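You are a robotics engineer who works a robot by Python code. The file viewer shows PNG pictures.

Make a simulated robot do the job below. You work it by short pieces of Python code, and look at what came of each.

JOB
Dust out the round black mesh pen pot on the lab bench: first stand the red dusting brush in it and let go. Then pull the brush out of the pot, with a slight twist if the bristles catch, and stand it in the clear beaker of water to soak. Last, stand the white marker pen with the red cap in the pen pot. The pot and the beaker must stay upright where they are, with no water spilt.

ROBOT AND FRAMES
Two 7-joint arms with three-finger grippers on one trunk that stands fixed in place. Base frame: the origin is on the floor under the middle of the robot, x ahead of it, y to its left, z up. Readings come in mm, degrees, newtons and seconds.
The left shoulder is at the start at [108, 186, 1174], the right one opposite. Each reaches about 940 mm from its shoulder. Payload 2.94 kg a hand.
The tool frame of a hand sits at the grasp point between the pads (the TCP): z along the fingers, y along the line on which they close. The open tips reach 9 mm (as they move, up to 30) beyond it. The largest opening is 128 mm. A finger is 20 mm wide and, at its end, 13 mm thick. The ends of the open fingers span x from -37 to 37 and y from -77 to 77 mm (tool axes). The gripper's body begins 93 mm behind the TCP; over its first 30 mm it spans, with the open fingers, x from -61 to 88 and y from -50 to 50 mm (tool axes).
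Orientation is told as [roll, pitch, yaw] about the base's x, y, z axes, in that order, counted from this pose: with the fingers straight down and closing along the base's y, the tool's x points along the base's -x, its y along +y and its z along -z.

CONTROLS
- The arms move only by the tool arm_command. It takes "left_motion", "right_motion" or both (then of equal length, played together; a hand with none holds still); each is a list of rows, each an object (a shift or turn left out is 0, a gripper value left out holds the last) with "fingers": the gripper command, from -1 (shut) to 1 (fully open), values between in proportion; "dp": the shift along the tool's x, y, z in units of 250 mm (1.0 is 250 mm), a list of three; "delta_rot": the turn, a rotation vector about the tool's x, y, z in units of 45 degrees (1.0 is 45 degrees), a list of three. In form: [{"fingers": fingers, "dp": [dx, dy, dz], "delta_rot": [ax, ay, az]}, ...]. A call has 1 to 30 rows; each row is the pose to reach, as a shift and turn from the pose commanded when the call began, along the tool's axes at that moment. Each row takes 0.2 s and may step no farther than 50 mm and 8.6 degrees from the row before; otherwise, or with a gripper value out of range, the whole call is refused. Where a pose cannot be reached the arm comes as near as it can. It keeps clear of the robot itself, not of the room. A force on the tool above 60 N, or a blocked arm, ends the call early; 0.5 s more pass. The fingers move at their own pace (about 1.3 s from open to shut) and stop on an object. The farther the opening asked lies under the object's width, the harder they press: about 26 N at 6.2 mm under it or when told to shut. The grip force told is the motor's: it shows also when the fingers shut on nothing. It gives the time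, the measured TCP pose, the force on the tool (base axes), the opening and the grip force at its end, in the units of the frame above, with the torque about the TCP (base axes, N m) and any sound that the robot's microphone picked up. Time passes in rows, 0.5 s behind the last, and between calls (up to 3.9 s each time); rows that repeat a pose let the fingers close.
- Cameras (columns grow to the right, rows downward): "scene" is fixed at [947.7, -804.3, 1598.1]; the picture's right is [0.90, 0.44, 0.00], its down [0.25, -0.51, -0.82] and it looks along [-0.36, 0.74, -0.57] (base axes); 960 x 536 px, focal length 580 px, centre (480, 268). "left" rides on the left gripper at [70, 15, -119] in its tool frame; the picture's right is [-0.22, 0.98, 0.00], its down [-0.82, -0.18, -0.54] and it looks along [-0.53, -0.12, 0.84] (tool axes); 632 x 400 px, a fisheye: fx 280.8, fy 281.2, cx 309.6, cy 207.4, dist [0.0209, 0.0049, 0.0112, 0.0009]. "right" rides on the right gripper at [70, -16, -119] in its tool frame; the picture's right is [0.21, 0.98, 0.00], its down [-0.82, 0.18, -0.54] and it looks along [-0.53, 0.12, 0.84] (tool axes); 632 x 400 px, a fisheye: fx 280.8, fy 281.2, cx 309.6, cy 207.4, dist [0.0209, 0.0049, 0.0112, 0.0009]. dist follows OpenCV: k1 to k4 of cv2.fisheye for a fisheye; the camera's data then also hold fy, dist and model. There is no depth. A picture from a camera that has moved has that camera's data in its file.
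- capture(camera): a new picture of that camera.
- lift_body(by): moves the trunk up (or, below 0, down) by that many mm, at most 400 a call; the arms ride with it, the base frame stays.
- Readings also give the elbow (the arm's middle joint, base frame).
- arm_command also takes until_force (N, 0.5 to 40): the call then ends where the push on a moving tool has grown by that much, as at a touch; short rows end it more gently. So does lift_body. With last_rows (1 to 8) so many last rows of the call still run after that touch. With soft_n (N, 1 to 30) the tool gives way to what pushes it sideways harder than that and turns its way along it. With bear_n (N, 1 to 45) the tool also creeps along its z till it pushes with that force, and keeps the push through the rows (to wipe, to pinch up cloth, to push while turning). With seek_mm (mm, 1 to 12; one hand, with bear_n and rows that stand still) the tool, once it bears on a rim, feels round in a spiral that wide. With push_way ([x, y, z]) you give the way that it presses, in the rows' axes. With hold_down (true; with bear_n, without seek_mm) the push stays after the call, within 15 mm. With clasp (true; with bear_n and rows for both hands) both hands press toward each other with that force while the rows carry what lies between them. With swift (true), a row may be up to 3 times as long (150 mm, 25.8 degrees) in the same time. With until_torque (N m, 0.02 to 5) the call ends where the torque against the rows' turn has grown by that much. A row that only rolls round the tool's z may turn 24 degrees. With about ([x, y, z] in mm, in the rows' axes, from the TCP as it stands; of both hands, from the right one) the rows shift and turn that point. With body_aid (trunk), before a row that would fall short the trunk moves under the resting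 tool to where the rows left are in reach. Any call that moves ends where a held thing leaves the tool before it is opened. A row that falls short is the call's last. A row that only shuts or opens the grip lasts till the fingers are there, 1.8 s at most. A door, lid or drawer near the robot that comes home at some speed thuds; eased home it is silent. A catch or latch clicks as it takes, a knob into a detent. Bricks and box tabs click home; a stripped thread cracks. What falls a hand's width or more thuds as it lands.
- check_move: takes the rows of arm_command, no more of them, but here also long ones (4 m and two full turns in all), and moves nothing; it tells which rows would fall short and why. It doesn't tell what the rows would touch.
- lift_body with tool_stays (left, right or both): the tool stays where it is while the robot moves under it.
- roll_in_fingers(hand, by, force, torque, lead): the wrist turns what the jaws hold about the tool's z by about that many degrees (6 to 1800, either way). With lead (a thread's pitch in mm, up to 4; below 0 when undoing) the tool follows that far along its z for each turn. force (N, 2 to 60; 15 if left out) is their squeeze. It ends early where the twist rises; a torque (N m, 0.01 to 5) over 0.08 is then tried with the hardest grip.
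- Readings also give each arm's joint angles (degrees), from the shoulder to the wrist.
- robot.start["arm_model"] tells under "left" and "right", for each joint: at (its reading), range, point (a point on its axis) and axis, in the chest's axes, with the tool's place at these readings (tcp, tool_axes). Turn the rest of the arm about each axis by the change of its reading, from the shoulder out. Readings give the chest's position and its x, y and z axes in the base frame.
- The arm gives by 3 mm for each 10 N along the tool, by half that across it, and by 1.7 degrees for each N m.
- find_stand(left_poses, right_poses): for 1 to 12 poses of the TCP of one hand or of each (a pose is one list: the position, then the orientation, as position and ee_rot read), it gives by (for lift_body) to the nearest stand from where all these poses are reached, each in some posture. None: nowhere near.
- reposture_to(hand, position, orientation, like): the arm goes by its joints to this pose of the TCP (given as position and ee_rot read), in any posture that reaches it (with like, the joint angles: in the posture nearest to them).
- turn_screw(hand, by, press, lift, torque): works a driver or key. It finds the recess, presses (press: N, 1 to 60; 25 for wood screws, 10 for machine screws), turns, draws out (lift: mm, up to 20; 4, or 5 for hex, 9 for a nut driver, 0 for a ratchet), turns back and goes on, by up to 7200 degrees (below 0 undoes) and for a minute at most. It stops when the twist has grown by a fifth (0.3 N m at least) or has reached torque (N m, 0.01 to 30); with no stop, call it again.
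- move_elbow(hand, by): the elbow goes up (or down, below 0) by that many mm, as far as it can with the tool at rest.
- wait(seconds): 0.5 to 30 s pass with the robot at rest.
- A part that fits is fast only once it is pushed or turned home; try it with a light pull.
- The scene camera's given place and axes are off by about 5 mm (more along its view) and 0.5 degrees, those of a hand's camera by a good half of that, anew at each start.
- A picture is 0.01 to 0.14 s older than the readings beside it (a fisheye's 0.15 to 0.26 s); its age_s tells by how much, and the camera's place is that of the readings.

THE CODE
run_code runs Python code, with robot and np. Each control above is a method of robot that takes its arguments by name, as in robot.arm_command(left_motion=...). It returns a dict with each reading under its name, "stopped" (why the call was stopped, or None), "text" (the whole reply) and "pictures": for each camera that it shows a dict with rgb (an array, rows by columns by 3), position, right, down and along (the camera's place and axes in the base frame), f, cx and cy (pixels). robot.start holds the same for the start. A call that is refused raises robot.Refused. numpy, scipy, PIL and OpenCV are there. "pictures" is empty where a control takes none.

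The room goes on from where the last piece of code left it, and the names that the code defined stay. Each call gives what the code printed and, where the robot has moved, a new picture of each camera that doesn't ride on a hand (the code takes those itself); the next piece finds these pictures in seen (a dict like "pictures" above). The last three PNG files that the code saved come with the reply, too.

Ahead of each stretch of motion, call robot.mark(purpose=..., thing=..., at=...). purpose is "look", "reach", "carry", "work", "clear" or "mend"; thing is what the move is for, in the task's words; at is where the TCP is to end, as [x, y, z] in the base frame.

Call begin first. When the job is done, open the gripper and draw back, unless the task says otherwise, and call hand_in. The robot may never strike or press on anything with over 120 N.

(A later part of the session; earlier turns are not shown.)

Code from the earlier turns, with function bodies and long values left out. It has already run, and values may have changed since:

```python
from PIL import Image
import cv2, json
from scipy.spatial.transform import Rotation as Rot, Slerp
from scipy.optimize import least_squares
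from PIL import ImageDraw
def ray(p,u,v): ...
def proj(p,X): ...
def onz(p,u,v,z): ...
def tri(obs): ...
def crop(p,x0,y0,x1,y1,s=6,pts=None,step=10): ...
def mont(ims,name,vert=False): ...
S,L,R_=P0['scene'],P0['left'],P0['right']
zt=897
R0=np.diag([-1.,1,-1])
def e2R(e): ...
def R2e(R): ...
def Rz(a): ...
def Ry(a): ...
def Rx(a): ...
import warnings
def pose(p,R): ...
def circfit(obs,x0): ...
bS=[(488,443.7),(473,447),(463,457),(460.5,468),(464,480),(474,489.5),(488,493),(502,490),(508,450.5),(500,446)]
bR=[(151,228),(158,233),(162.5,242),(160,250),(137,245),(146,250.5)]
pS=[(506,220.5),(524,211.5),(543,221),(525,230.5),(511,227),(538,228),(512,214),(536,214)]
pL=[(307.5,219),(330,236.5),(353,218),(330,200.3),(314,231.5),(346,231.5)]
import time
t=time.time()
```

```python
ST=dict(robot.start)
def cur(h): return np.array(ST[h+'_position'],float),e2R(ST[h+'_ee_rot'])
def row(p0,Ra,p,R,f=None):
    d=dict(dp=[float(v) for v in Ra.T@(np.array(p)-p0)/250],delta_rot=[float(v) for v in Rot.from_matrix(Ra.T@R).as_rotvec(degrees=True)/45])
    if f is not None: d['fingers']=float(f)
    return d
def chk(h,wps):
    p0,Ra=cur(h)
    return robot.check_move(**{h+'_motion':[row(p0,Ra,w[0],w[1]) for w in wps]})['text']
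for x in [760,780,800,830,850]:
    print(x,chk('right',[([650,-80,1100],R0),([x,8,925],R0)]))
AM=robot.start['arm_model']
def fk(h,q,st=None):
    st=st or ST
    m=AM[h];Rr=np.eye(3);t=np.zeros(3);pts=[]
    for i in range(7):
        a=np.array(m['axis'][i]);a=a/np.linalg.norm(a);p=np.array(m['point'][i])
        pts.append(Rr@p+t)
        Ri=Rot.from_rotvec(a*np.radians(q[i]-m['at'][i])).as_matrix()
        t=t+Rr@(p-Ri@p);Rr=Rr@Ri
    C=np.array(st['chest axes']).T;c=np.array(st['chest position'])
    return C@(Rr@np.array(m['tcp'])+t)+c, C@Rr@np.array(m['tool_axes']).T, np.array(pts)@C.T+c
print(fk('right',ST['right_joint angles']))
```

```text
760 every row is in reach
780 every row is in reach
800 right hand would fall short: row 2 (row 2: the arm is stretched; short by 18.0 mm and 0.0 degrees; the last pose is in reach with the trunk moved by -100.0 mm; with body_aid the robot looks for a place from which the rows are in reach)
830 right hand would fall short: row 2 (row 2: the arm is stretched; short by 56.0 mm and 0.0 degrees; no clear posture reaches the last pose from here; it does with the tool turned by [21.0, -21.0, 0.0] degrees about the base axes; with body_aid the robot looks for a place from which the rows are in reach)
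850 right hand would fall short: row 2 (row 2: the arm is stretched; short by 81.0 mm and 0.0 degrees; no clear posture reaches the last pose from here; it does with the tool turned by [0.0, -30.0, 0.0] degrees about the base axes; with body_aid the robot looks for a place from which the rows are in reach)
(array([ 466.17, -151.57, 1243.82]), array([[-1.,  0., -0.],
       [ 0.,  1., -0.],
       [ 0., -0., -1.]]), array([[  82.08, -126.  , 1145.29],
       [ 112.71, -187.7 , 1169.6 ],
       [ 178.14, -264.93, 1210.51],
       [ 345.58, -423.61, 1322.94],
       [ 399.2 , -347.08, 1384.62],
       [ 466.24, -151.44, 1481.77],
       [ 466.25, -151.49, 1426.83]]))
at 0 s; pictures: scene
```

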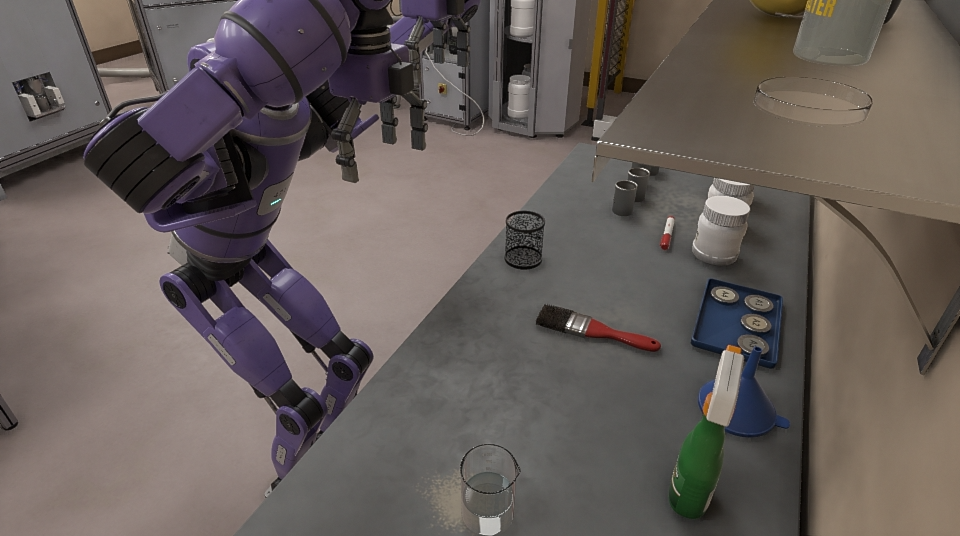

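```python
import re
def short(t):
    return re.sub(r'; with body_aid.*','',t.split('(')[-1])
for x,a in [(805,0),(810,0),(815,0),(820,0),(825,0),(830,3),(830,5),(840,5),(840,8),(850,8),(850,10)]:
    print(x,a,short(chk('right',[([650,-80,1100],R0),([x,8,918],Ry(-a)@R0)])))
for yaw in [90,-90]:
  for a in [0,5,10,15,20]:
    print('mk',yaw,a,short(chk('left',[([650,300,1100],Rz(yaw/2)@R0),([845,385,918],Ry(-a)@Rz(yaw)@R0)])))
```

```text
805 0 row 2: the arm is stretched; short by 23.0 mm and 0.0 degrees; the last pose is in reach with the trunk moved by -150.0 mm
810 0 row 2: the arm is stretched; short by 30.0 mm and 0.0 degrees; no clear posture reaches the last pose from here; it does with the tool turned by [21.0, -21.0, 0.0] degrees about the base axes
815 0 row 2: the arm is stretched; short by 37.0 mm and 0.0 degrees; no clear posture reaches the last pose from here; it does with the tool turned by [21.0, -21.0, 0.0] degrees about the base axes
820 0 row 2: the arm is stretched; short by 44.0 mm and 0.0 degrees; no clear posture reaches the last pose from here; it does with the tool turned by [21.0, -21.0, 0.0] degrees about the base axes
825 0 row 2: the arm is stretched; short by 51.0 mm and 0.0 degrees; no clear posture reaches the last pose from here; it does with the tool turned by [21.0, -21.0, 0.0] degrees about the base axes
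830 3 row 2: the arm is stretched; short by 41.0 mm and 0.0 degrees; no clear posture reaches the last pose from here; it does with the tool turned by [21.0, -21.0, 1.0] degrees about the base axes
830 5 row 2: the arm is stretched; short by 31.0 mm and 1.0 degrees; no clear posture reaches the last pose from here; it does with the tool turned by [21.0, -21.0, 2.0] degrees about the base axes
840 5 row 2: the arm is stretched; short by 45.0 mm and 1.0 degrees; no clear posture reaches the last pose from here; it does with the tool turned by [21.0, -21.0, 2.0] degrees about the base axes
840 8 row 2: the arm is stretched; short by 28.0 mm and 1.0 degrees; the last pose is in reach with the trunk moved by -200.0 mm
850 8 row 2: the arm is stretched; short by 43.0 mm and 1.0 degrees; no clear posture reaches the last pose from here; it does with the tool turned by [21.0, -21.0, 3.0] degrees about the base axes
850 10 row 2: the arm is stretched; short by 31.0 mm and 1.0 degrees; the last pose is in reach with the trunk moved by -200.0 mm
mk 90 0 row 2: the arm would meet the robot's body; short by 254.0 mm and 41.0 degrees; no clear posture reaches the last pose from here; it does with the tool turned by [0.0, -30.0, 0.0] degrees about the base axes
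mk 90 5 row 2: the arm would meet the robot's body; short by 244.0 mm and 40.0 degrees; no clear posture reaches the last pose from here; it does with the tool turned by [0.0, -30.0, 0.0] degrees about the base axes
mk 90 10 row 2: the arm would meet the robot's body; short by 235.0 mm and 39.0 degrees; no clear posture reaches the last pose from here; it does with the tool turned by [0.0, -30.0, 0.0] degrees about the base axes
mk 90 15 row 2: the arm would meet the robot's body; short by 223.0 mm and 38.0 degrees; another posture of the arm reaches the last pose
mk 90 20 row 2: the arm would meet the robot's body; short by 209.0 mm and 37.0 degrees; another posture of the arm reaches the last pose
mk -90 0 row 2: the arm would meet the robot's body; short by 269.0 mm and 44.0 degrees; no clear posture reaches the last pose from here; it does with the tool turned by [0.0, -30.0, 0.0] degrees about the base axes
mk -90 5 row 2: the arm would meet the robot's body; short by 267.0 mm and 43.0 degrees; no clear posture reaches the last pose from here; it does with the tool turned by [21.0, -21.0, 2.0] degrees about the base axes
mk -90 10 row 2: the arm would meet the robot's body; short by 257.0 mm and 42.0 degrees; no clear posture reaches the last pose from here; it does with the tool turned by [21.0, -21.0, 4.0] degrees about the base axes
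mk -90 15 row 2: the arm would meet the robot's body; short by 245.0 mm and 42.0 degrees; another posture of the arm reaches the last pose
mk -90 20 row 2: the arm would meet the robot's body; short by 233.0 mm and 41.0 degrees; another posture of the arm reaches the last pose
at 0 s; pictures: scene
```

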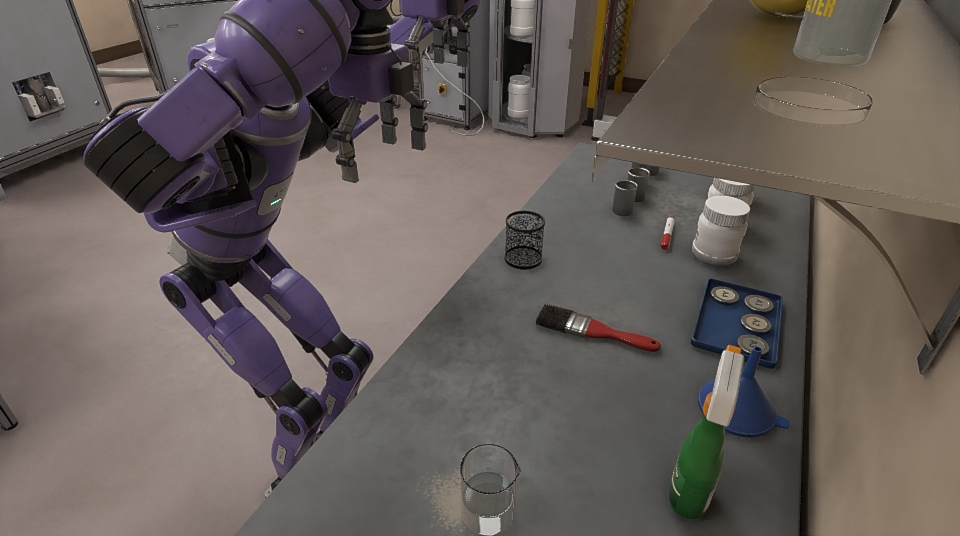

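```python
H=lambda yaw,pit=90: Rz(yaw)@Ry(-pit)@R0
for yaw in [20,40]:
    print(chk('right',[([740,0,1030],R0),([780,8,925],R0),([750,8,1000],Ry(-10)@R0),([578,174,1190],H(yaw)),([578,174,1060],H(yaw)),([578,174,1190],H(yaw)),([700,-100,1190],H(10)),([745,-401,1190],H(-10)),([745,-401,1060],H(-10))]))
# brush outline from right & left camera and scene on plane z=906
def topview(p,x0,x1,y0,y1,z,s=4):
    xs=np.arange(x0,x1,1/s);ys=np.arange(y1,y0,-1/s)
    X,Y=np.meshgrid(xs,ys)
    q=proj(p,np.stack([X.ravel(),Y.ravel(),np.full(X.size,z)],1)).astype(np.float32)
    im=Image.fromarray(cv2.remap(p['rgb'],q[:,0].reshape(X.shape),q[:,1].reshape(X.shape),cv2.INTER_CUBIC))
    d=ImageDraw.Draw(im)
    for x in range((x0//20+1)*20,x1,20): d.line([((x-x0)*s,0),((x-x0)*s,8)],fill='yellow');d.text(((x-x0)*s-8,9),str(x),fill='yellow')
    for y in range((y0//10+1)*10,y1,10): d.line([(0,(y1-y)*s),(8,(y1-y)*s)],fill='yellow');d.text((10,(y1-y)*s-5),str(y),fill='yellow')
    return im
mont([topview(p,660,940,-40,50,906) for p in (S,L,R_)],'a.png',True)
```

```text
right hand would fall short: row 7, 8, 9 (row 7: the arm would meet the robot's body; short by 194.0 mm and 7.0 degrees; another posture of the arm reaches the last pose; with body_aid the robot looks for a place from which the rows are in reach)
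right hand would fall short: row 4, 5, 6, 7, 8, 9 (row 4: joint 5 at its end (1 is at the shoulder); short by 30.0 mm and 8.0 degrees; another posture of the arm reaches the last pose; with body_aid the robot looks for a place from which the rows are in reach)
at 0 s; pictures: scene, a.png
```

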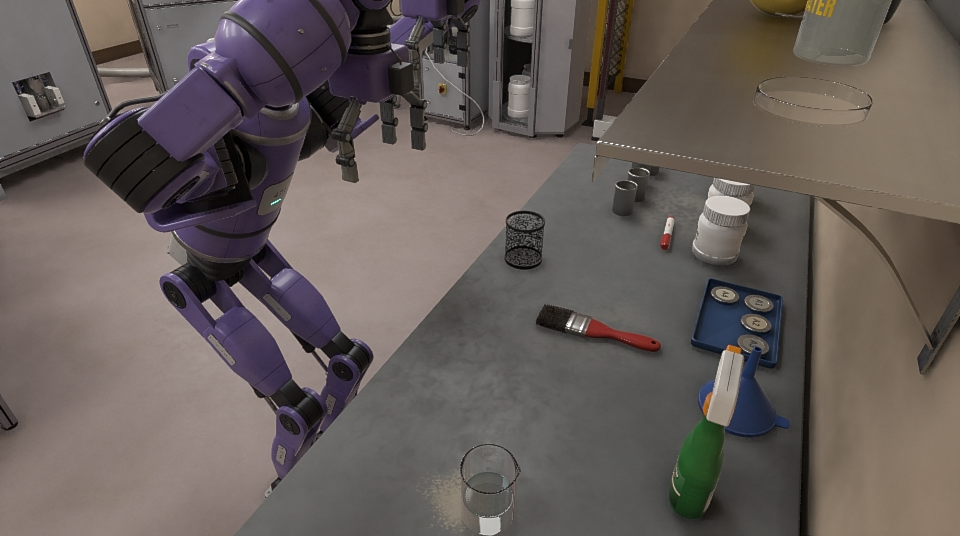

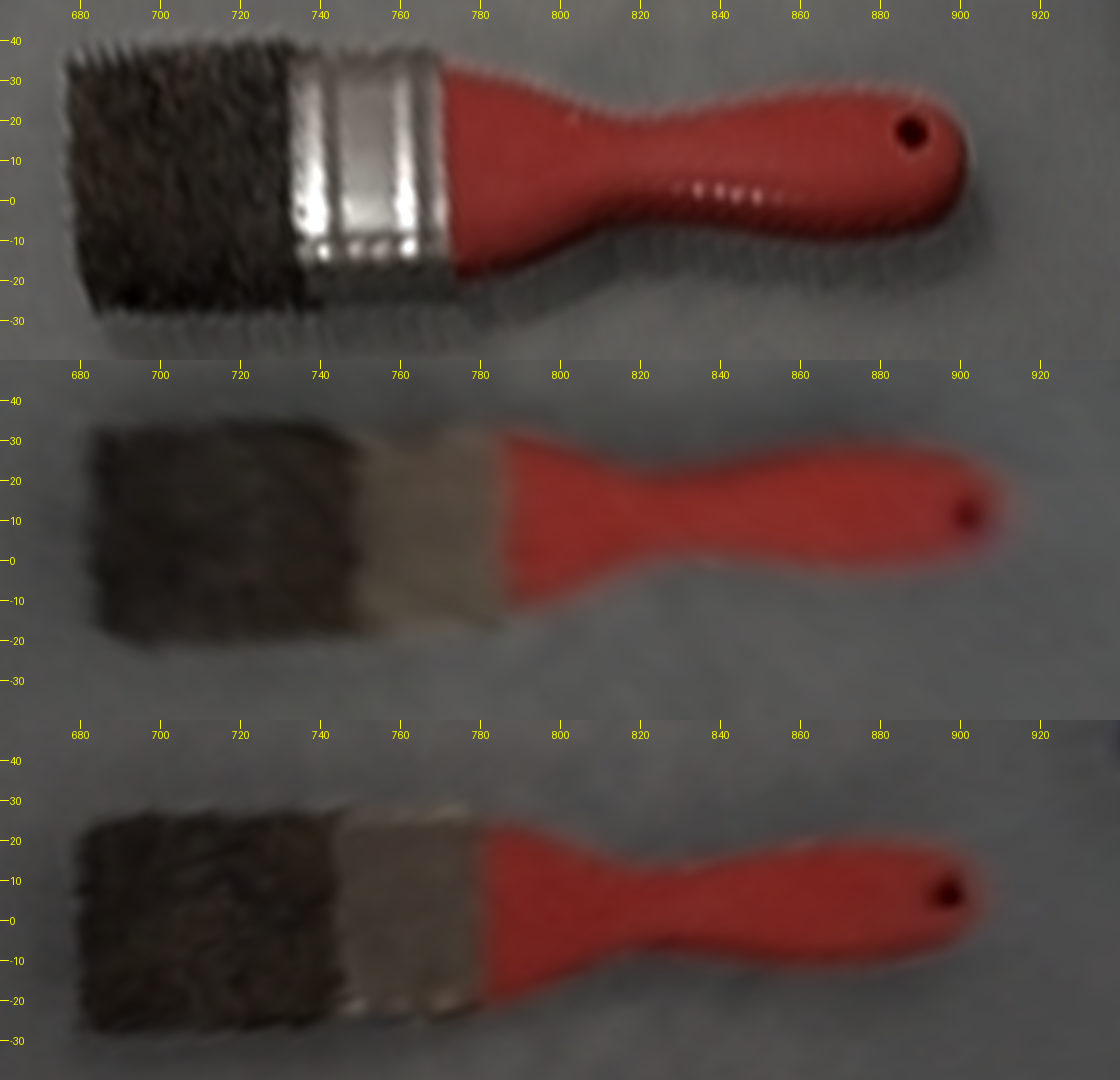

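```python
def swivel(h,pts):
    s,e,w=pts[1],pts[3],pts[5]
    a=(w-s)/np.linalg.norm(w-s); dn=np.array([0,0,-1.]);dn-=a*(a@dn);dn/=np.linalg.norm(dn)
    out=np.cross(a,dn)*(-1 if h=='right' else 1)
    v=e-s
    return np.degrees(np.arctan2(v@out,v@dn))
def ik(h,p,R,sw,q0,st=None):
    lo,hi=np.array(AM[h]['range']).T
    def f(q):
        t,Rr,pts=fk(h,q,st)
        return np.r_[t-p,Rot.from_matrix(Rr@R.T).as_rotvec(degrees=True)*5,0.05*((swivel(h,pts)-sw+180)%360-180)]
    s=least_squares(f,np.clip(q0,lo+.01,hi-.01),bounds=(lo,hi),max_nfev=60)
    return s.x,np.linalg.norm(s.fun[:6])
for h in ['right','left']: print(h,swivel(h,fk(h,ST[h+'_joint angles'])[2]))
keys=[('hover',[740,0,1030],R0),('grasp',[770,8,925],R0),('overpot',[578,174,1190],H(30)),('inpot',[578,174,1060],H(30)),('mid',[700,-100,1190],H(10)),('overb',[745,-401,1190],H(-10)),('inb',[745,-401,1060],H(-10))]
for sw in [90,60,30,0]:
    q=np.array(ST['right_joint angles']);print('sw',sw)
    for n,p,R in keys:
        q,e=ik('right',np.array(p,float),R,sw,q);pts=fk('right',q)[2]
        print('  ',n,q.round(0),round(e,1),'elbow',pts[3].round(0),round(swivel('right',pts)))
```

```text
right 85.18022646308134
left 85.64294485894594
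sw 90
   hover [ 127.   35.  -74.   49.  -86.   98. -137.] 0.0 elbow [ 475. -203. 1218.] 90
   grasp [ 120.   27.  -75.   36.  -90.   90. -145.] 0.0 elbow [ 478. -162. 1163.] 90
   overpot [ 170.   35. -123.  129. -164.   74.  -38.] 11.1 elbow [ 359. -169. 1442.] 147
   inpot [ 170.    4. -144.  124. -164.   86.   -5.] 14.2 elbow [ 333.   11. 1386.] 176
   mid [  84.   67.  -31.  128. -164.   68. -116.] 22.8 elbow [ 364. -448. 1086.] 70
   overb [  55.   56.   14.  112. -164.   57. -147.] 1.6 elbow [ 280. -461.  965.] 41
   inb [  48.   31.   24.  110. -164.   45. -172.] 11.4 elbow [ 247. -356.  849.] 19
sw 60
   hover [ 117.   29.  -43.   49. -114.  111. -140.] 0.0 elbow [ 479. -185. 1159.] 60
   grasp [ 113.   22.  -45.   36. -119.   99. -147.] 0.0 elbow [ 475. -151. 1123.] 60
   overpot [ 170.   35. -123.  129. -164.   74.  -38.] 11.1 elbow [ 359. -169. 1442.] 147
   inpot [ 170.    4. -144.  124. -164.   86.   -5.] 14.2 elbow [ 333.   11. 1386.] 176
   mid [  83.   66.  -31.  128. -164.   68. -116.] 22.8 elbow [ 364. -447. 1084.] 70
   overb [  56.   54.   15.  112. -164.   58. -150.] 1.4 elbow [ 286. -449.  955.] 38
   inb [  48.   31.   24.  110. -164.   45. -172.] 11.4 elbow [ 247. -356.  849.] 19
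sw 30
   hover [ 114.   25.  -33.   49. -124.  115. -142.] 0.0 elbow [ 478. -172. 1142.] 49
   grasp [ 108.   15.  -17.   35. -149.  106. -154.] 0.0 elbow [ 467. -124. 1094.] 30
   overpot [ 170.   35. -123.  129. -164.   74.  -38.] 11.1 elbow [ 359. -169. 1442.] 147
   inpot [ 170.    4. -143.  124. -164.   86.   -5.] 14.2 elbow [ 333.   11. 1386.] 176
   mid [  83.   66.  -30.  128. -164.   68. -116.] 22.8 elbow [ 364. -447. 1083.] 69
   overb [  57.   50.   17.  112. -164.   58. -154.] 1.4 elbow [ 293. -435.  944.] 33
   inb [  48.   31.   24.  110. -164.   45. -172.] 11.4 elbow [ 247. -356.  849.] 19
sw 0
   hover [ 114.   25.  -33.   49. -124.  115. -142.] 0.1 elbow [ 478. -172. 1142.] 49
   grasp [ 108.   10.   -3.   35. -164.  108. -158.] 0.0 elbow [ 462. -106. 1087.] 15
   overpot [ 170.   35. -123.  129. -164.   74.  -38.] 11.1 elbow [ 359. -169. 1442.] 147
   inpot [ 170.    4. -143.  124. -164.   86.   -5.] 14.2 elbow [ 333.   11. 1386.] 176
   mid [  83.   66.  -30.  128. -164.   68. -117.] 22.8 elbow [ 364. -446. 1081.] 69
   overb [  58.   47.   19.  112. -164.   59. -158.] 1.5 elbow [ 300. -420.  933.] 29
   inb [  48.   31.   24.  110. -164.   45. -172.] 11.4 elbow [ 247. -356.  849.] 19
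at 0 s; pictures: none, as the robot has not moved
```

```python
keys=[('hover',[740,0,1030],R0),('grasp',[770,8,925],R0),('lift',[740,8,1010],Rz(10)@Ry(-10)@R0),('overpot',[578,174,1180],H(75)),('inpot',[578,174,1060],H(75)),('overpot',[578,174,1180],H(75)),('mid',[690,-100,1190],H(55)),('overb',[745,-401,1180],H(25)),('inb',[745,-401,1060],H(25))]
for sw in [75,60,45,30]:
    q=np.array(ST['right_joint angles']);print('sw',sw)
    for n,p,R in keys:
        q,e=ik('right',np.array(p,float),R,sw,q);pts=fk('right',q)[2]
        print('  ',n,q.round(0),round(e,1),'elbow',pts[3].round(0),round(swivel('right',pts)))
print(chk('right',[(k[1],k[2]) for k in keys]))
```

```text
sw 75
   hover [ 121.   32.  -58.   49. -100.  105. -138.] 0.0 elbow [ 478. -197. 1188.] 75
   grasp [ 116.   25.  -60.   36. -104.   95. -145.] 0.0 elbow [ 477. -159. 1142.] 75
   lift [ 116.   38.  -57.   66. -105.   97. -139.] 0.0 elbow [ 476. -239. 1162.] 75
   overpot [  97.   55.  -51.  115. -111.   15. -164.] 0.0 elbow [ 426. -370. 1096.] 75
   inpot [  86.   52.  -57.  113. -116.    6. -172.] 0.0 elbow [ 406. -373. 1033.] 75
   overpot [  97.   55.  -51.  115. -111.   15. -164.] 0.0 elbow [ 426. -370. 1096.] 75
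   mid [  97.   90.  -61.  110. -164.  -11. -100.] 0.0 elbow [ 291. -507. 1197.] 95
   overb [  44.  100.  -12.   93. -164.  -12.  -99.] 0.0 elbow [ 195. -546. 1187.] 96
   inb [  38.   85.  -11.   91. -164.  -13. -114.] 0.0 elbow [ 197. -546. 1095.] 89
sw 60
   hover [ 117.   29.  -43.   49. -114.  111. -140.] 0.0 elbow [ 479. -185. 1159.] 60
   grasp [ 113.   22.  -45.   36. -119.   99. -147.] 0.0 elbow [ 475. -151. 1123.] 60
   lift [ 110.   32.  -42.   66. -118.  105. -142.] 0.0 elbow [ 476. -221. 1123.] 60
   overpot [  91.   50.  -41.  115. -108.   23. -172.] 0.0 elbow [ 424. -354. 1053.] 66
   inpot [  86.   52.  -57.  113. -116.    6. -172.] 0.0 elbow [ 406. -373. 1033.] 75
   overpot [  91.   50.  -41.  115. -108.   23. -172.] 0.0 elbow [ 424. -354. 1053.] 66
   mid [  97.   90.  -61.  110. -164.  -11. -100.] 0.0 elbow [ 291. -507. 1197.] 95
   overb [  44.  100.  -12.   93. -164.  -12.  -99.] 0.0 elbow [ 195. -546. 1187.] 96
   inb [  38.   85.  -11.   91. -164.  -13. -114.] 0.0 elbow [ 197. -546. 1095.] 89
sw 45
   hover [ 114.   25.  -33.   49. -124.  115. -142.] 0.0 elbow [ 478. -172. 1142.] 50
   grasp [ 110.   19.  -31.   36. -133.  103. -150.] 0.0 elbow [ 472. -139. 1106.] 45
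   lift [ 105.   26.  -29.   65. -132.  112. -147.] 0.0 elbow [ 472. -194. 1089.] 45
   overpot [  91.   50.  -41.  115. -108.   23. -172.] 0.1 elbow [ 424. -354. 1053.] 66
   inpot [  86.   52.  -57.  113. -116.    6. -172.] 0.1 elbow [ 406. -373. 1033.] 75
   overpot [  91.   50.  -41.  115. -108.   23. -172.] 0.1 elbow [ 424. -354. 1053.] 66
   mid [  97.   90.  -61.  110. -164.  -11. -100.] 0.0 elbow [ 291. -507. 1197.] 95
   overb [  44.  100.  -12.   93. -164.  -12.  -99.] 0.0 elbow [ 195. -546. 1187.] 96
   inb [  38.   85.  -11.   91. -164.  -13. -114.] 0.0 elbow [ 197. -546. 1095.] 89
sw 30
   hover [ 114.   25.  -33.   49. -124.  115. -142.] 0.0 elbow [ 478. -172. 1142.] 49
   grasp [ 108.   15.  -17.   35. -149.  106. -154.] 0.0 elbow [ 467. -124. 1094.] 30
   lift [ 104.   23.  -23.   65. -139.  115. -150.] 0.0 elbow [ 469. -180. 1076.] 38
   overpot [  91.   50.  -41.  115. -108.   23. -172.] 0.1 elbow [ 424. -354. 1053.] 66
   inpot [  86.   52.  -57.  113. -116.    6. -172.] 0.1 elbow [ 406. -373. 1033.] 75
   overpot [  91.   50.  -41.  115. -108.   23. -172.] 0.1 elbow [ 424. -354. 1053.] 66
   mid [  97.   90.  -61.  110. -164.  -11. -100.] 0.0 elbow [ 291. -507. 1197.] 95
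   overb [  44.  100.  -12.   93. -164.  -12.  -99.] 0.1 elbow [ 195. -546. 1187.] 96
   inb [  38.   85.  -11.   91. -164.  -13. -114.] 0.0 elbow [ 197. -546. 1095.] 89
every row is in reach
at 0 s; pictures: scene
```

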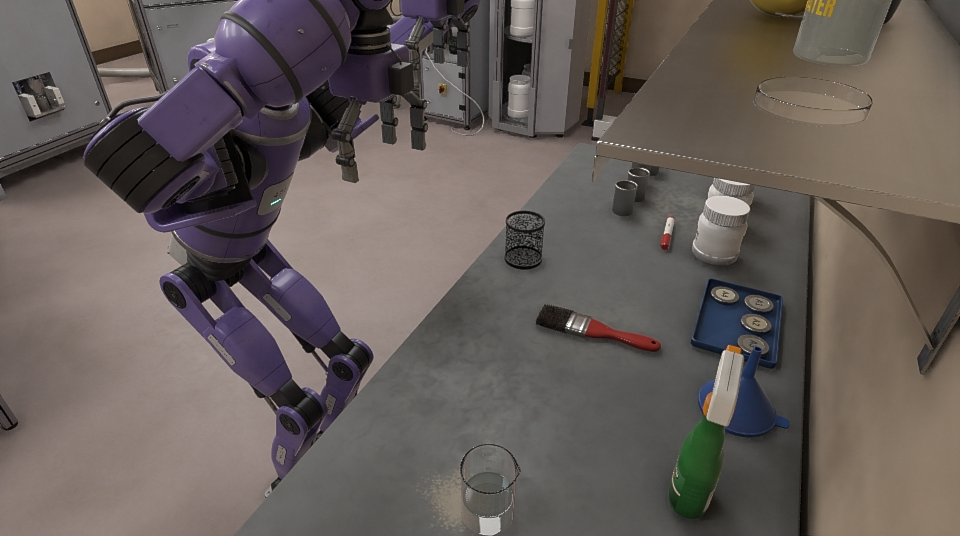

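```python
def upd(r,show=True):
    for k,v in r.items():
        if k not in('pictures',): ST[k]=v
    if show: print(r['text'])
    return r
robot.mark(purpose='reach',thing='red dusting brush',at=[818,7,928])
upd(robot.lift_body(by=-150))
F=Rz(-180)@R0
H2=lambda yaw,pit=90: Rz(yaw)@Ry(-pit)@F
keys=[('h0',[620,-80,1075],Rz(-90)@R0),('hover',[780,5,1020],F),('grasp',[815,8,928],Ry(-3)@F),('lift',[770,8,1010],Rz(10)@Ry(-10)@F),('overpot',[578,174,1160],H2(75)),('inpot',[578,174,1040],H2(75)),('overpot',[578,174,1180],H2(75)),('mid',[690,-100,1190],H2(55)),('overb',[745,-401,1180],H2(25)),('inb',[745,-401,1060],H2(25))]
for sw in [90,75,60]:
    q=np.array(ST['right_joint angles']);print('sw',sw)
    for n,p,R in keys:
        q,e=ik('right',np.array(p,float),R,sw,q);pts=fk('right',q)[2]
        print('  ',n,q.round(0),round(e,1),'elbow',pts[3].round(0),round(swivel('right',pts)))
```

```text
time: 2.4
left_position: [367.0, 186.2, 1124.9]
left_ee_rot: [-0.1, -0.1, 0.1]
left_ft_force: [0.2, 0.3, -0.2]
left_ft_torque: [0.01, -0.06, 0.02]
left_opening: 128.0
left_grip_force: 0.0
left_joint angles: [169.1, 90.0, -72.5, 119.8, 141.0, -115.2, 79.1]
left_elbow: [292.2, 468.4, 1199.1]
right_position: [463.4, -149.5, 1094.5]
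right_ee_rot: [0.0, -0.3, 0.0]
right_ft_force: [-1.0, 0.0, -0.3]
right_ft_torque: [0.01, -0.02, 0.04]
right_opening: 128.2
right_grip_force: 0.1
right_joint angles: [149.9, 79.7, -61.8, 111.2, -53.1, 115.2, -104.0]
right_elbow: [368.5, -431.1, 1170.4]
trunk travel left (down, up): [-212.0, 335.0]
chest position: [92.5, 1.0, 1013.8]
chest axes: [[0.7781, 0.0, -0.6282], [0.0, 1.0, -0.0001], [0.6282, 0.0, 0.7781]]
sw 90
   h0 [150.  61. -73.  82. -68. 112. -30.] 0.0 elbow [ 439. -330. 1177.] 90
   hover [150.  21. -87.  10. -77. 108.  22.] 3.3 elbow [ 471.  -87. 1145.] 90
   grasp [143.  20. -87.  10. -79.  98.  22.] 0.9 elbow [ 485.  -85. 1096.] 90
   lift [144.  40. -74.  52. -87.  99.  35.] 0.0 elbow [ 487. -209. 1138.] 90
   overpot [ 132.   67.  -66.  117. -111.   12.   38.] 0.0 elbow [ 443. -379. 1097.] 90
   inpot [ 118.   65.  -69.  121. -164.    9.   77.] 0.0 elbow [ 449. -386. 1027.] 90
   overpot [ 134.   67.  -66.  115. -104.   13.   33.] 0.0 elbow [ 441. -377. 1108.] 90
   mid [118.  95. -55. 108. -42.  18. -29.] 0.0 elbow [ 308. -504. 1090.] 85
   overb [136. 113. -85.  94. -26.  18. -49.] 0.0 elbow [ 202. -537. 1105.] 90
   inb [ 170.  116. -134.   98.   23.   13. -107.] 0.0 elbow [ 195. -542. 1078.] 97
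sw 75
   h0 [146.  60. -67.  82. -71. 115. -29.] 0.0 elbow [ 448. -328. 1162.] 85
   hover [150.  21. -87.  10. -77. 108.  22.] 3.3 elbow [ 471.  -87. 1145.] 75
   grasp [143.  20. -87.  10. -79.  98.  22.] 0.9 elbow [ 485.  -85. 1096.] 75
   lift [ 138.   37.  -58.   52. -100.  106.   35.] 0.0 elbow [ 496. -201. 1107.] 75
   overpot [ 118.   59.  -47.  116. -105.   25.   25.] 0.0 elbow [ 463. -361. 1027.] 75
   inpot [ 104.   58.  -50.  121. -123.   18.   29.] 0.0 elbow [ 450. -375.  952.] 75
   overpot [ 120.   60.  -47.  115. -102.   26.   24.] 0.0 elbow [ 464. -358. 1039.] 75
   mid [100.  89. -30. 108. -61.  25. -14.] 0.0 elbow [ 329. -500. 1044.] 75
   overb [ 45.  99.  19.  90. -59.  27. -23.] 0.0 elbow [ 225. -544. 1040.] 75
   inb [ 35.  88.  21.  96. -59.  19. -33.] 0.0 elbow [ 208. -550.  969.] 75
sw 60
   h0 [146.  60. -67.  82. -71. 115. -29.] 0.0 elbow [ 448. -328. 1162.] 85
   hover [150.  21. -87.  10. -77. 108.  22.] 3.3 elbow [ 471.  -87. 1145.] 60
   grasp [143.  20. -87.  10. -79.  98.  22.] 0.9 elbow [ 485.  -85. 1096.] 60
   lift [ 133.   33.  -43.   52. -114.  113.   32.] 0.0 elbow [ 503. -185. 1078.] 60
   overpot [ 109.   50.  -32.  116. -106.   38.   18.] 0.0 elbow [ 476. -326.  962.] 60
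   inpot [  94.   49.  -36.  120. -114.   30.   13.] 0.0 elbow [ 446. -345.  881.] 60
   overpot [ 111.   50.  -32.  114. -104.   39.   18.] 0.0 elbow [ 480. -323.  977.] 60
   mid [ 91.  78. -12. 107. -77.  37.  -6.] 0.0 elbow [ 360. -481.  985.] 60
   overb [ 57.  89.  19.  91. -76.  37. -15.] 0.0 elbow [ 254. -537.  988.] 60
   inb [ 44.  78.  23.  97. -78.  30. -23.] 0.0 elbow [ 228. -535.  911.] 60
at 2 s; pictures: scene
```

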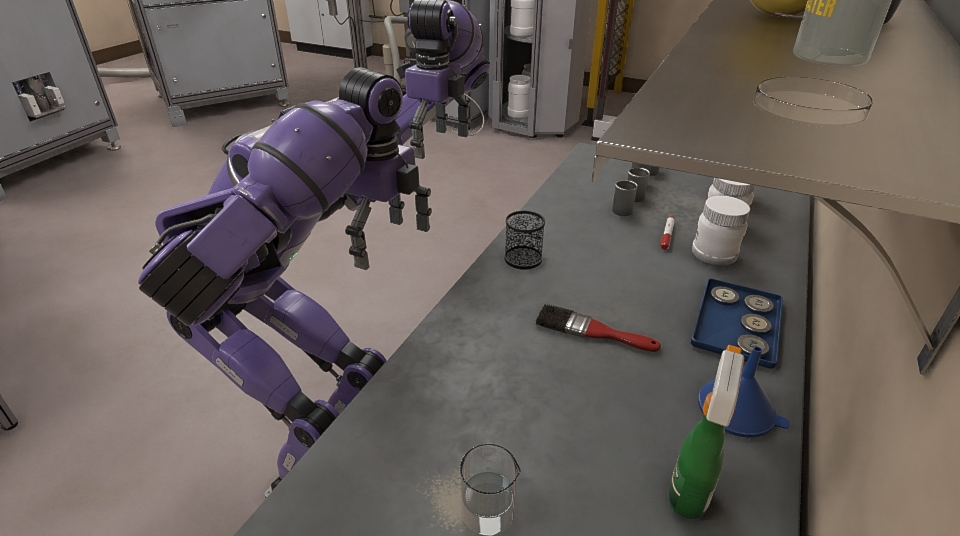

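```python
def caps(cs=('scene','left','right')):
    return {c:robot.capture(camera=c)['pictures'][c] for c in cs}
P1=caps()
from scipy.interpolate import PchipInterpolator
def fo(mm): return float(np.clip(mm/64-1,-1,1))
CMD={h:cur(h) for h in ('left','right')}
FING={'left':128.,'right':128.}
def path(h,wps,vmax=40,wmax=7.8,ease=True,start=None):
    """wps: (p,R,opening or None). smooth rows through the waypoints"""
    p0,Ra=start or CMD[h]
    ps=[p0]+[np.array(w[0],float) for w in wps];Rs=[Ra]+[w[1] for w in wps]
    fs=[FING[h]]
    for w in wps: fs.append(w[2] if len(w)>2 and w[2] is not None else fs[-1])
    ts=[0]
    for i in range(1,len(ps)):
        ts.append(ts[-1]+max(np.linalg.norm(ps[i]-ps[i-1])/vmax,np.degrees(Rot.from_matrix(Rs[i-1].T@Rs[i]).magnitude())/wmax,0.2))
    T=ts[-1]
    n=int(np.ceil(T+(2 if ease else 0)))
    w=np.ones(n)
    if ease and n>=4: w[[0,-1]]=1/3;w[[1,-2]]=2/3
    tt=np.minimum(np.cumsum(w)/w.sum()*T,T)
    P=PchipInterpolator(ts,np.array(ps))(tt);RR=Slerp(ts,Rot.from_matrix(np.array(Rs)))(tt).as_matrix();ff=np.interp(tt,ts,fs)
    chg=max(fs)-min(fs)>1e-6
    return [(P[i],RR[i],ff[i] if chg else None) for i in range(n)]
def mkrows(h,pl):
    p0,Ra=CMD[h]
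    return [row(p0,Ra,p,R,None if f is None else fo(f)) for p,R,f in pl]
def brief(h):
    print(h,'t',ST['time'],'stop',ST['stopped'],'pos',ST[h+'_position'],'rot',ST[h+'_ee_rot'],'F',ST[h+'_ft_force'],'T',ST[h+'_ft_torque'],'open',ST[h+'_opening'],'grip',ST[h+'_grip_force'],'\n   q',ST[h+'_joint angles'],'elbow',ST[h+'_elbow'],'chest',ST['chest position'])
def run(h,pl,check=True,**kw):
    rows=mkrows(h,pl)
    if check:
        t=robot.check_move(**{h+'_motion':rows})['text']
        if 'every row' not in t: print('NOT MOVED',t); return None
    r=upd(robot.arm_command(**{h+'_motion':rows},**kw),False)
    CMD[h]=(pl[-1][0],pl[-1][1]) if r['stopped'] is None else cur(h)
    for _,_,f in pl:
        if f is not None: FING[h]=f
    brief(h)
    p,R=cur(h);print('   err',p-pl[-1][0],Rot.from_matrix(R@pl[-1][1].T).as_rotvec(degrees=True))
    extra=[l for l in r['text'].split('\n') if not l.startswith(('left_','right_','time','chest','trunk'))]
    if extra: print(extra)
    return r
def sim(h,pl,sw,every=3):
    q=np.array(ST[h+'_joint angles'])
    for i,(p,R,_) in enumerate(pl):
        q,e=ik(h,p,R,sw,q)
        if i%every==0 or i==len(pl)-1:
            pts=fk(h,q)[2];print('  ',i,p.round(0),q.round(0),round(e,1),'elbow',pts[3].round(0))
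Rh=Ry(-7)@Rz(-171)@R0
pl=path('right',[([785,5,1010],Rh,60)])
print(len(pl))
r=run('right',pl)
if r:
    P2=caps()
    Image.fromarray(P2['right']['rgb']).resize((1264,800),Image.LANCZOS).save('a.png')
    Image.fromarray(P2['left']['rgb']).resize((1264,800),Image.LANCZOS).save('b.png')
```

```text
24
right t 7.7 stop None pos [785.4, 3.4, 1007.7] rot [0.8, 6.6, -170.8] F [0.6, -1.0, 0.3] T [0.01, -0.01, -0.01] open 60.1 grip 0.0 
   q [150.5, 34.5, -91.1, 38.6, -72.8, 97.1, 27.1] elbow [477.6, -168.0, 1159.4] chest [93.0, -0.9, 1012.0]
   err [ 0.4 -1.6 -2.3] [0.24 0.36 0.17]
["right joints allow a turn about the tool's z of: [150.0, -80.0]"]
at 8 s; pictures: scene, a.png, b.png
```

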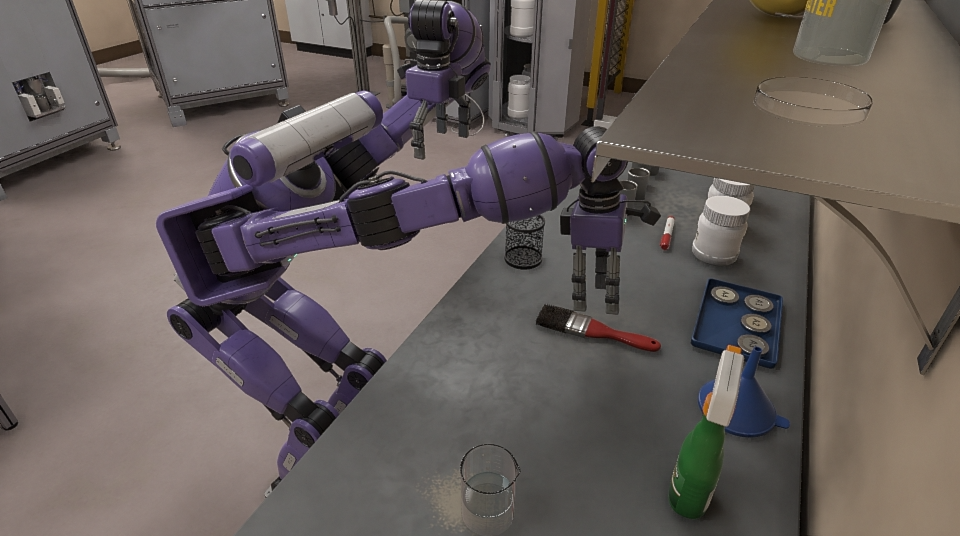

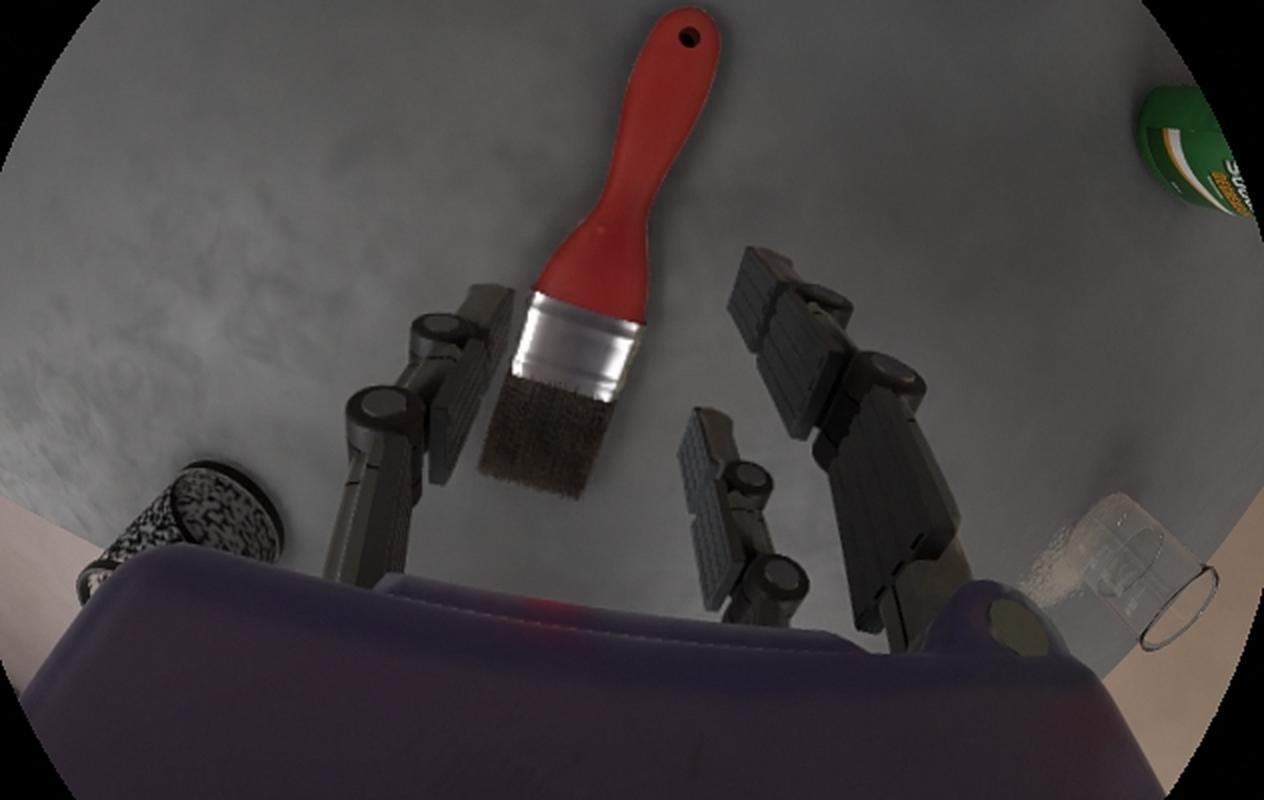

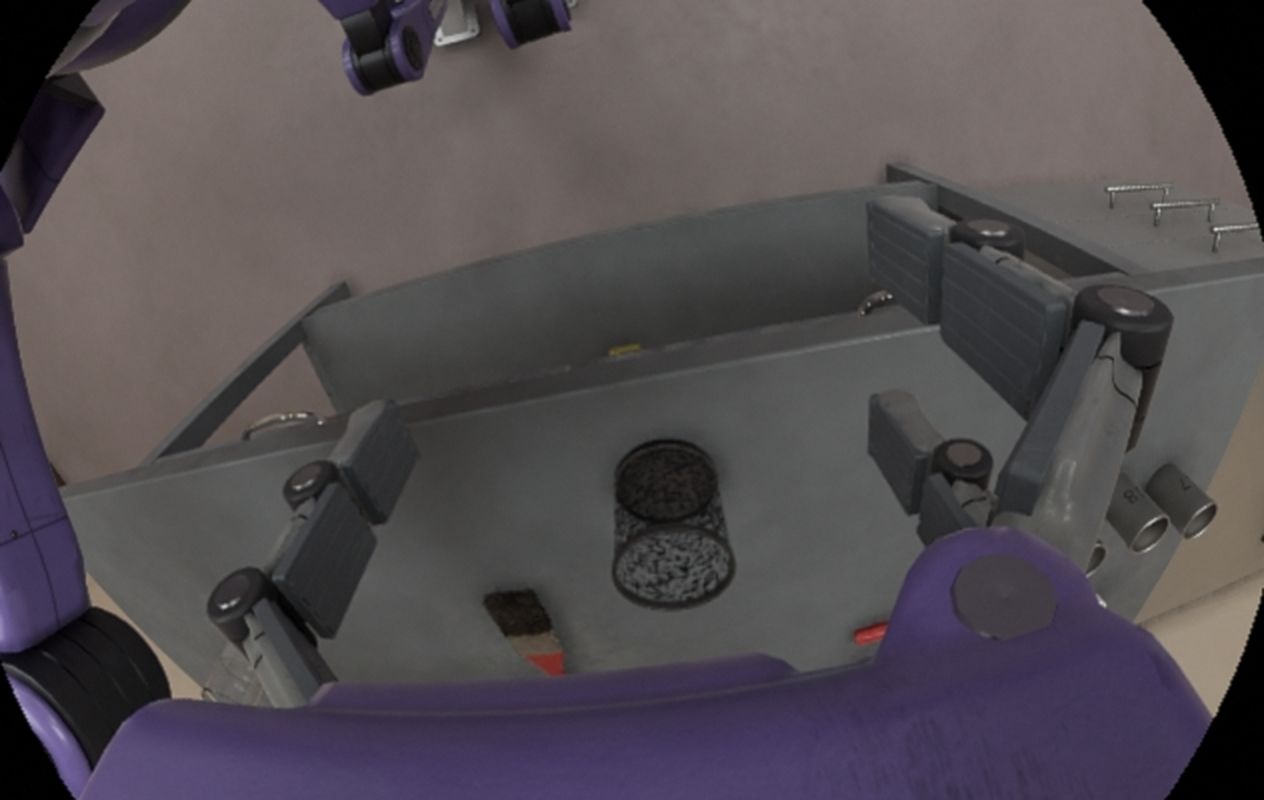

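```python
mont([crop(P2['right'],225,0,400,260,5),crop(P2['right'],520,235,620,335,7)],'a.png')
mont([crop(P2['scene'],555,190,675,330,8),Image.fromarray(P1['right']['rgb']).resize((948,600))],'b.png')
mont([crop(P1['left'],230,210,380,345,7)],'c.png')
print(tri([(P2['right'],344.3,18.2),(R_,334.7,287.7)]),tri([(P2['right'],344.3,18.2),(S,653,341.7)]),tri([(P2['right'],344.3,18.2),(L,289.5,303)]))
```

```text
(array([897.27,  10.12, 903.53]), array([3.45, 3.45])) (array([890.73,  12.99, 911.14]), array([2.88, 2.88])) (array([893.19,  13.74, 912.71]), array([0.05, 0.05]))
at 8 s; pictures: a.png, b.png, c.png
```

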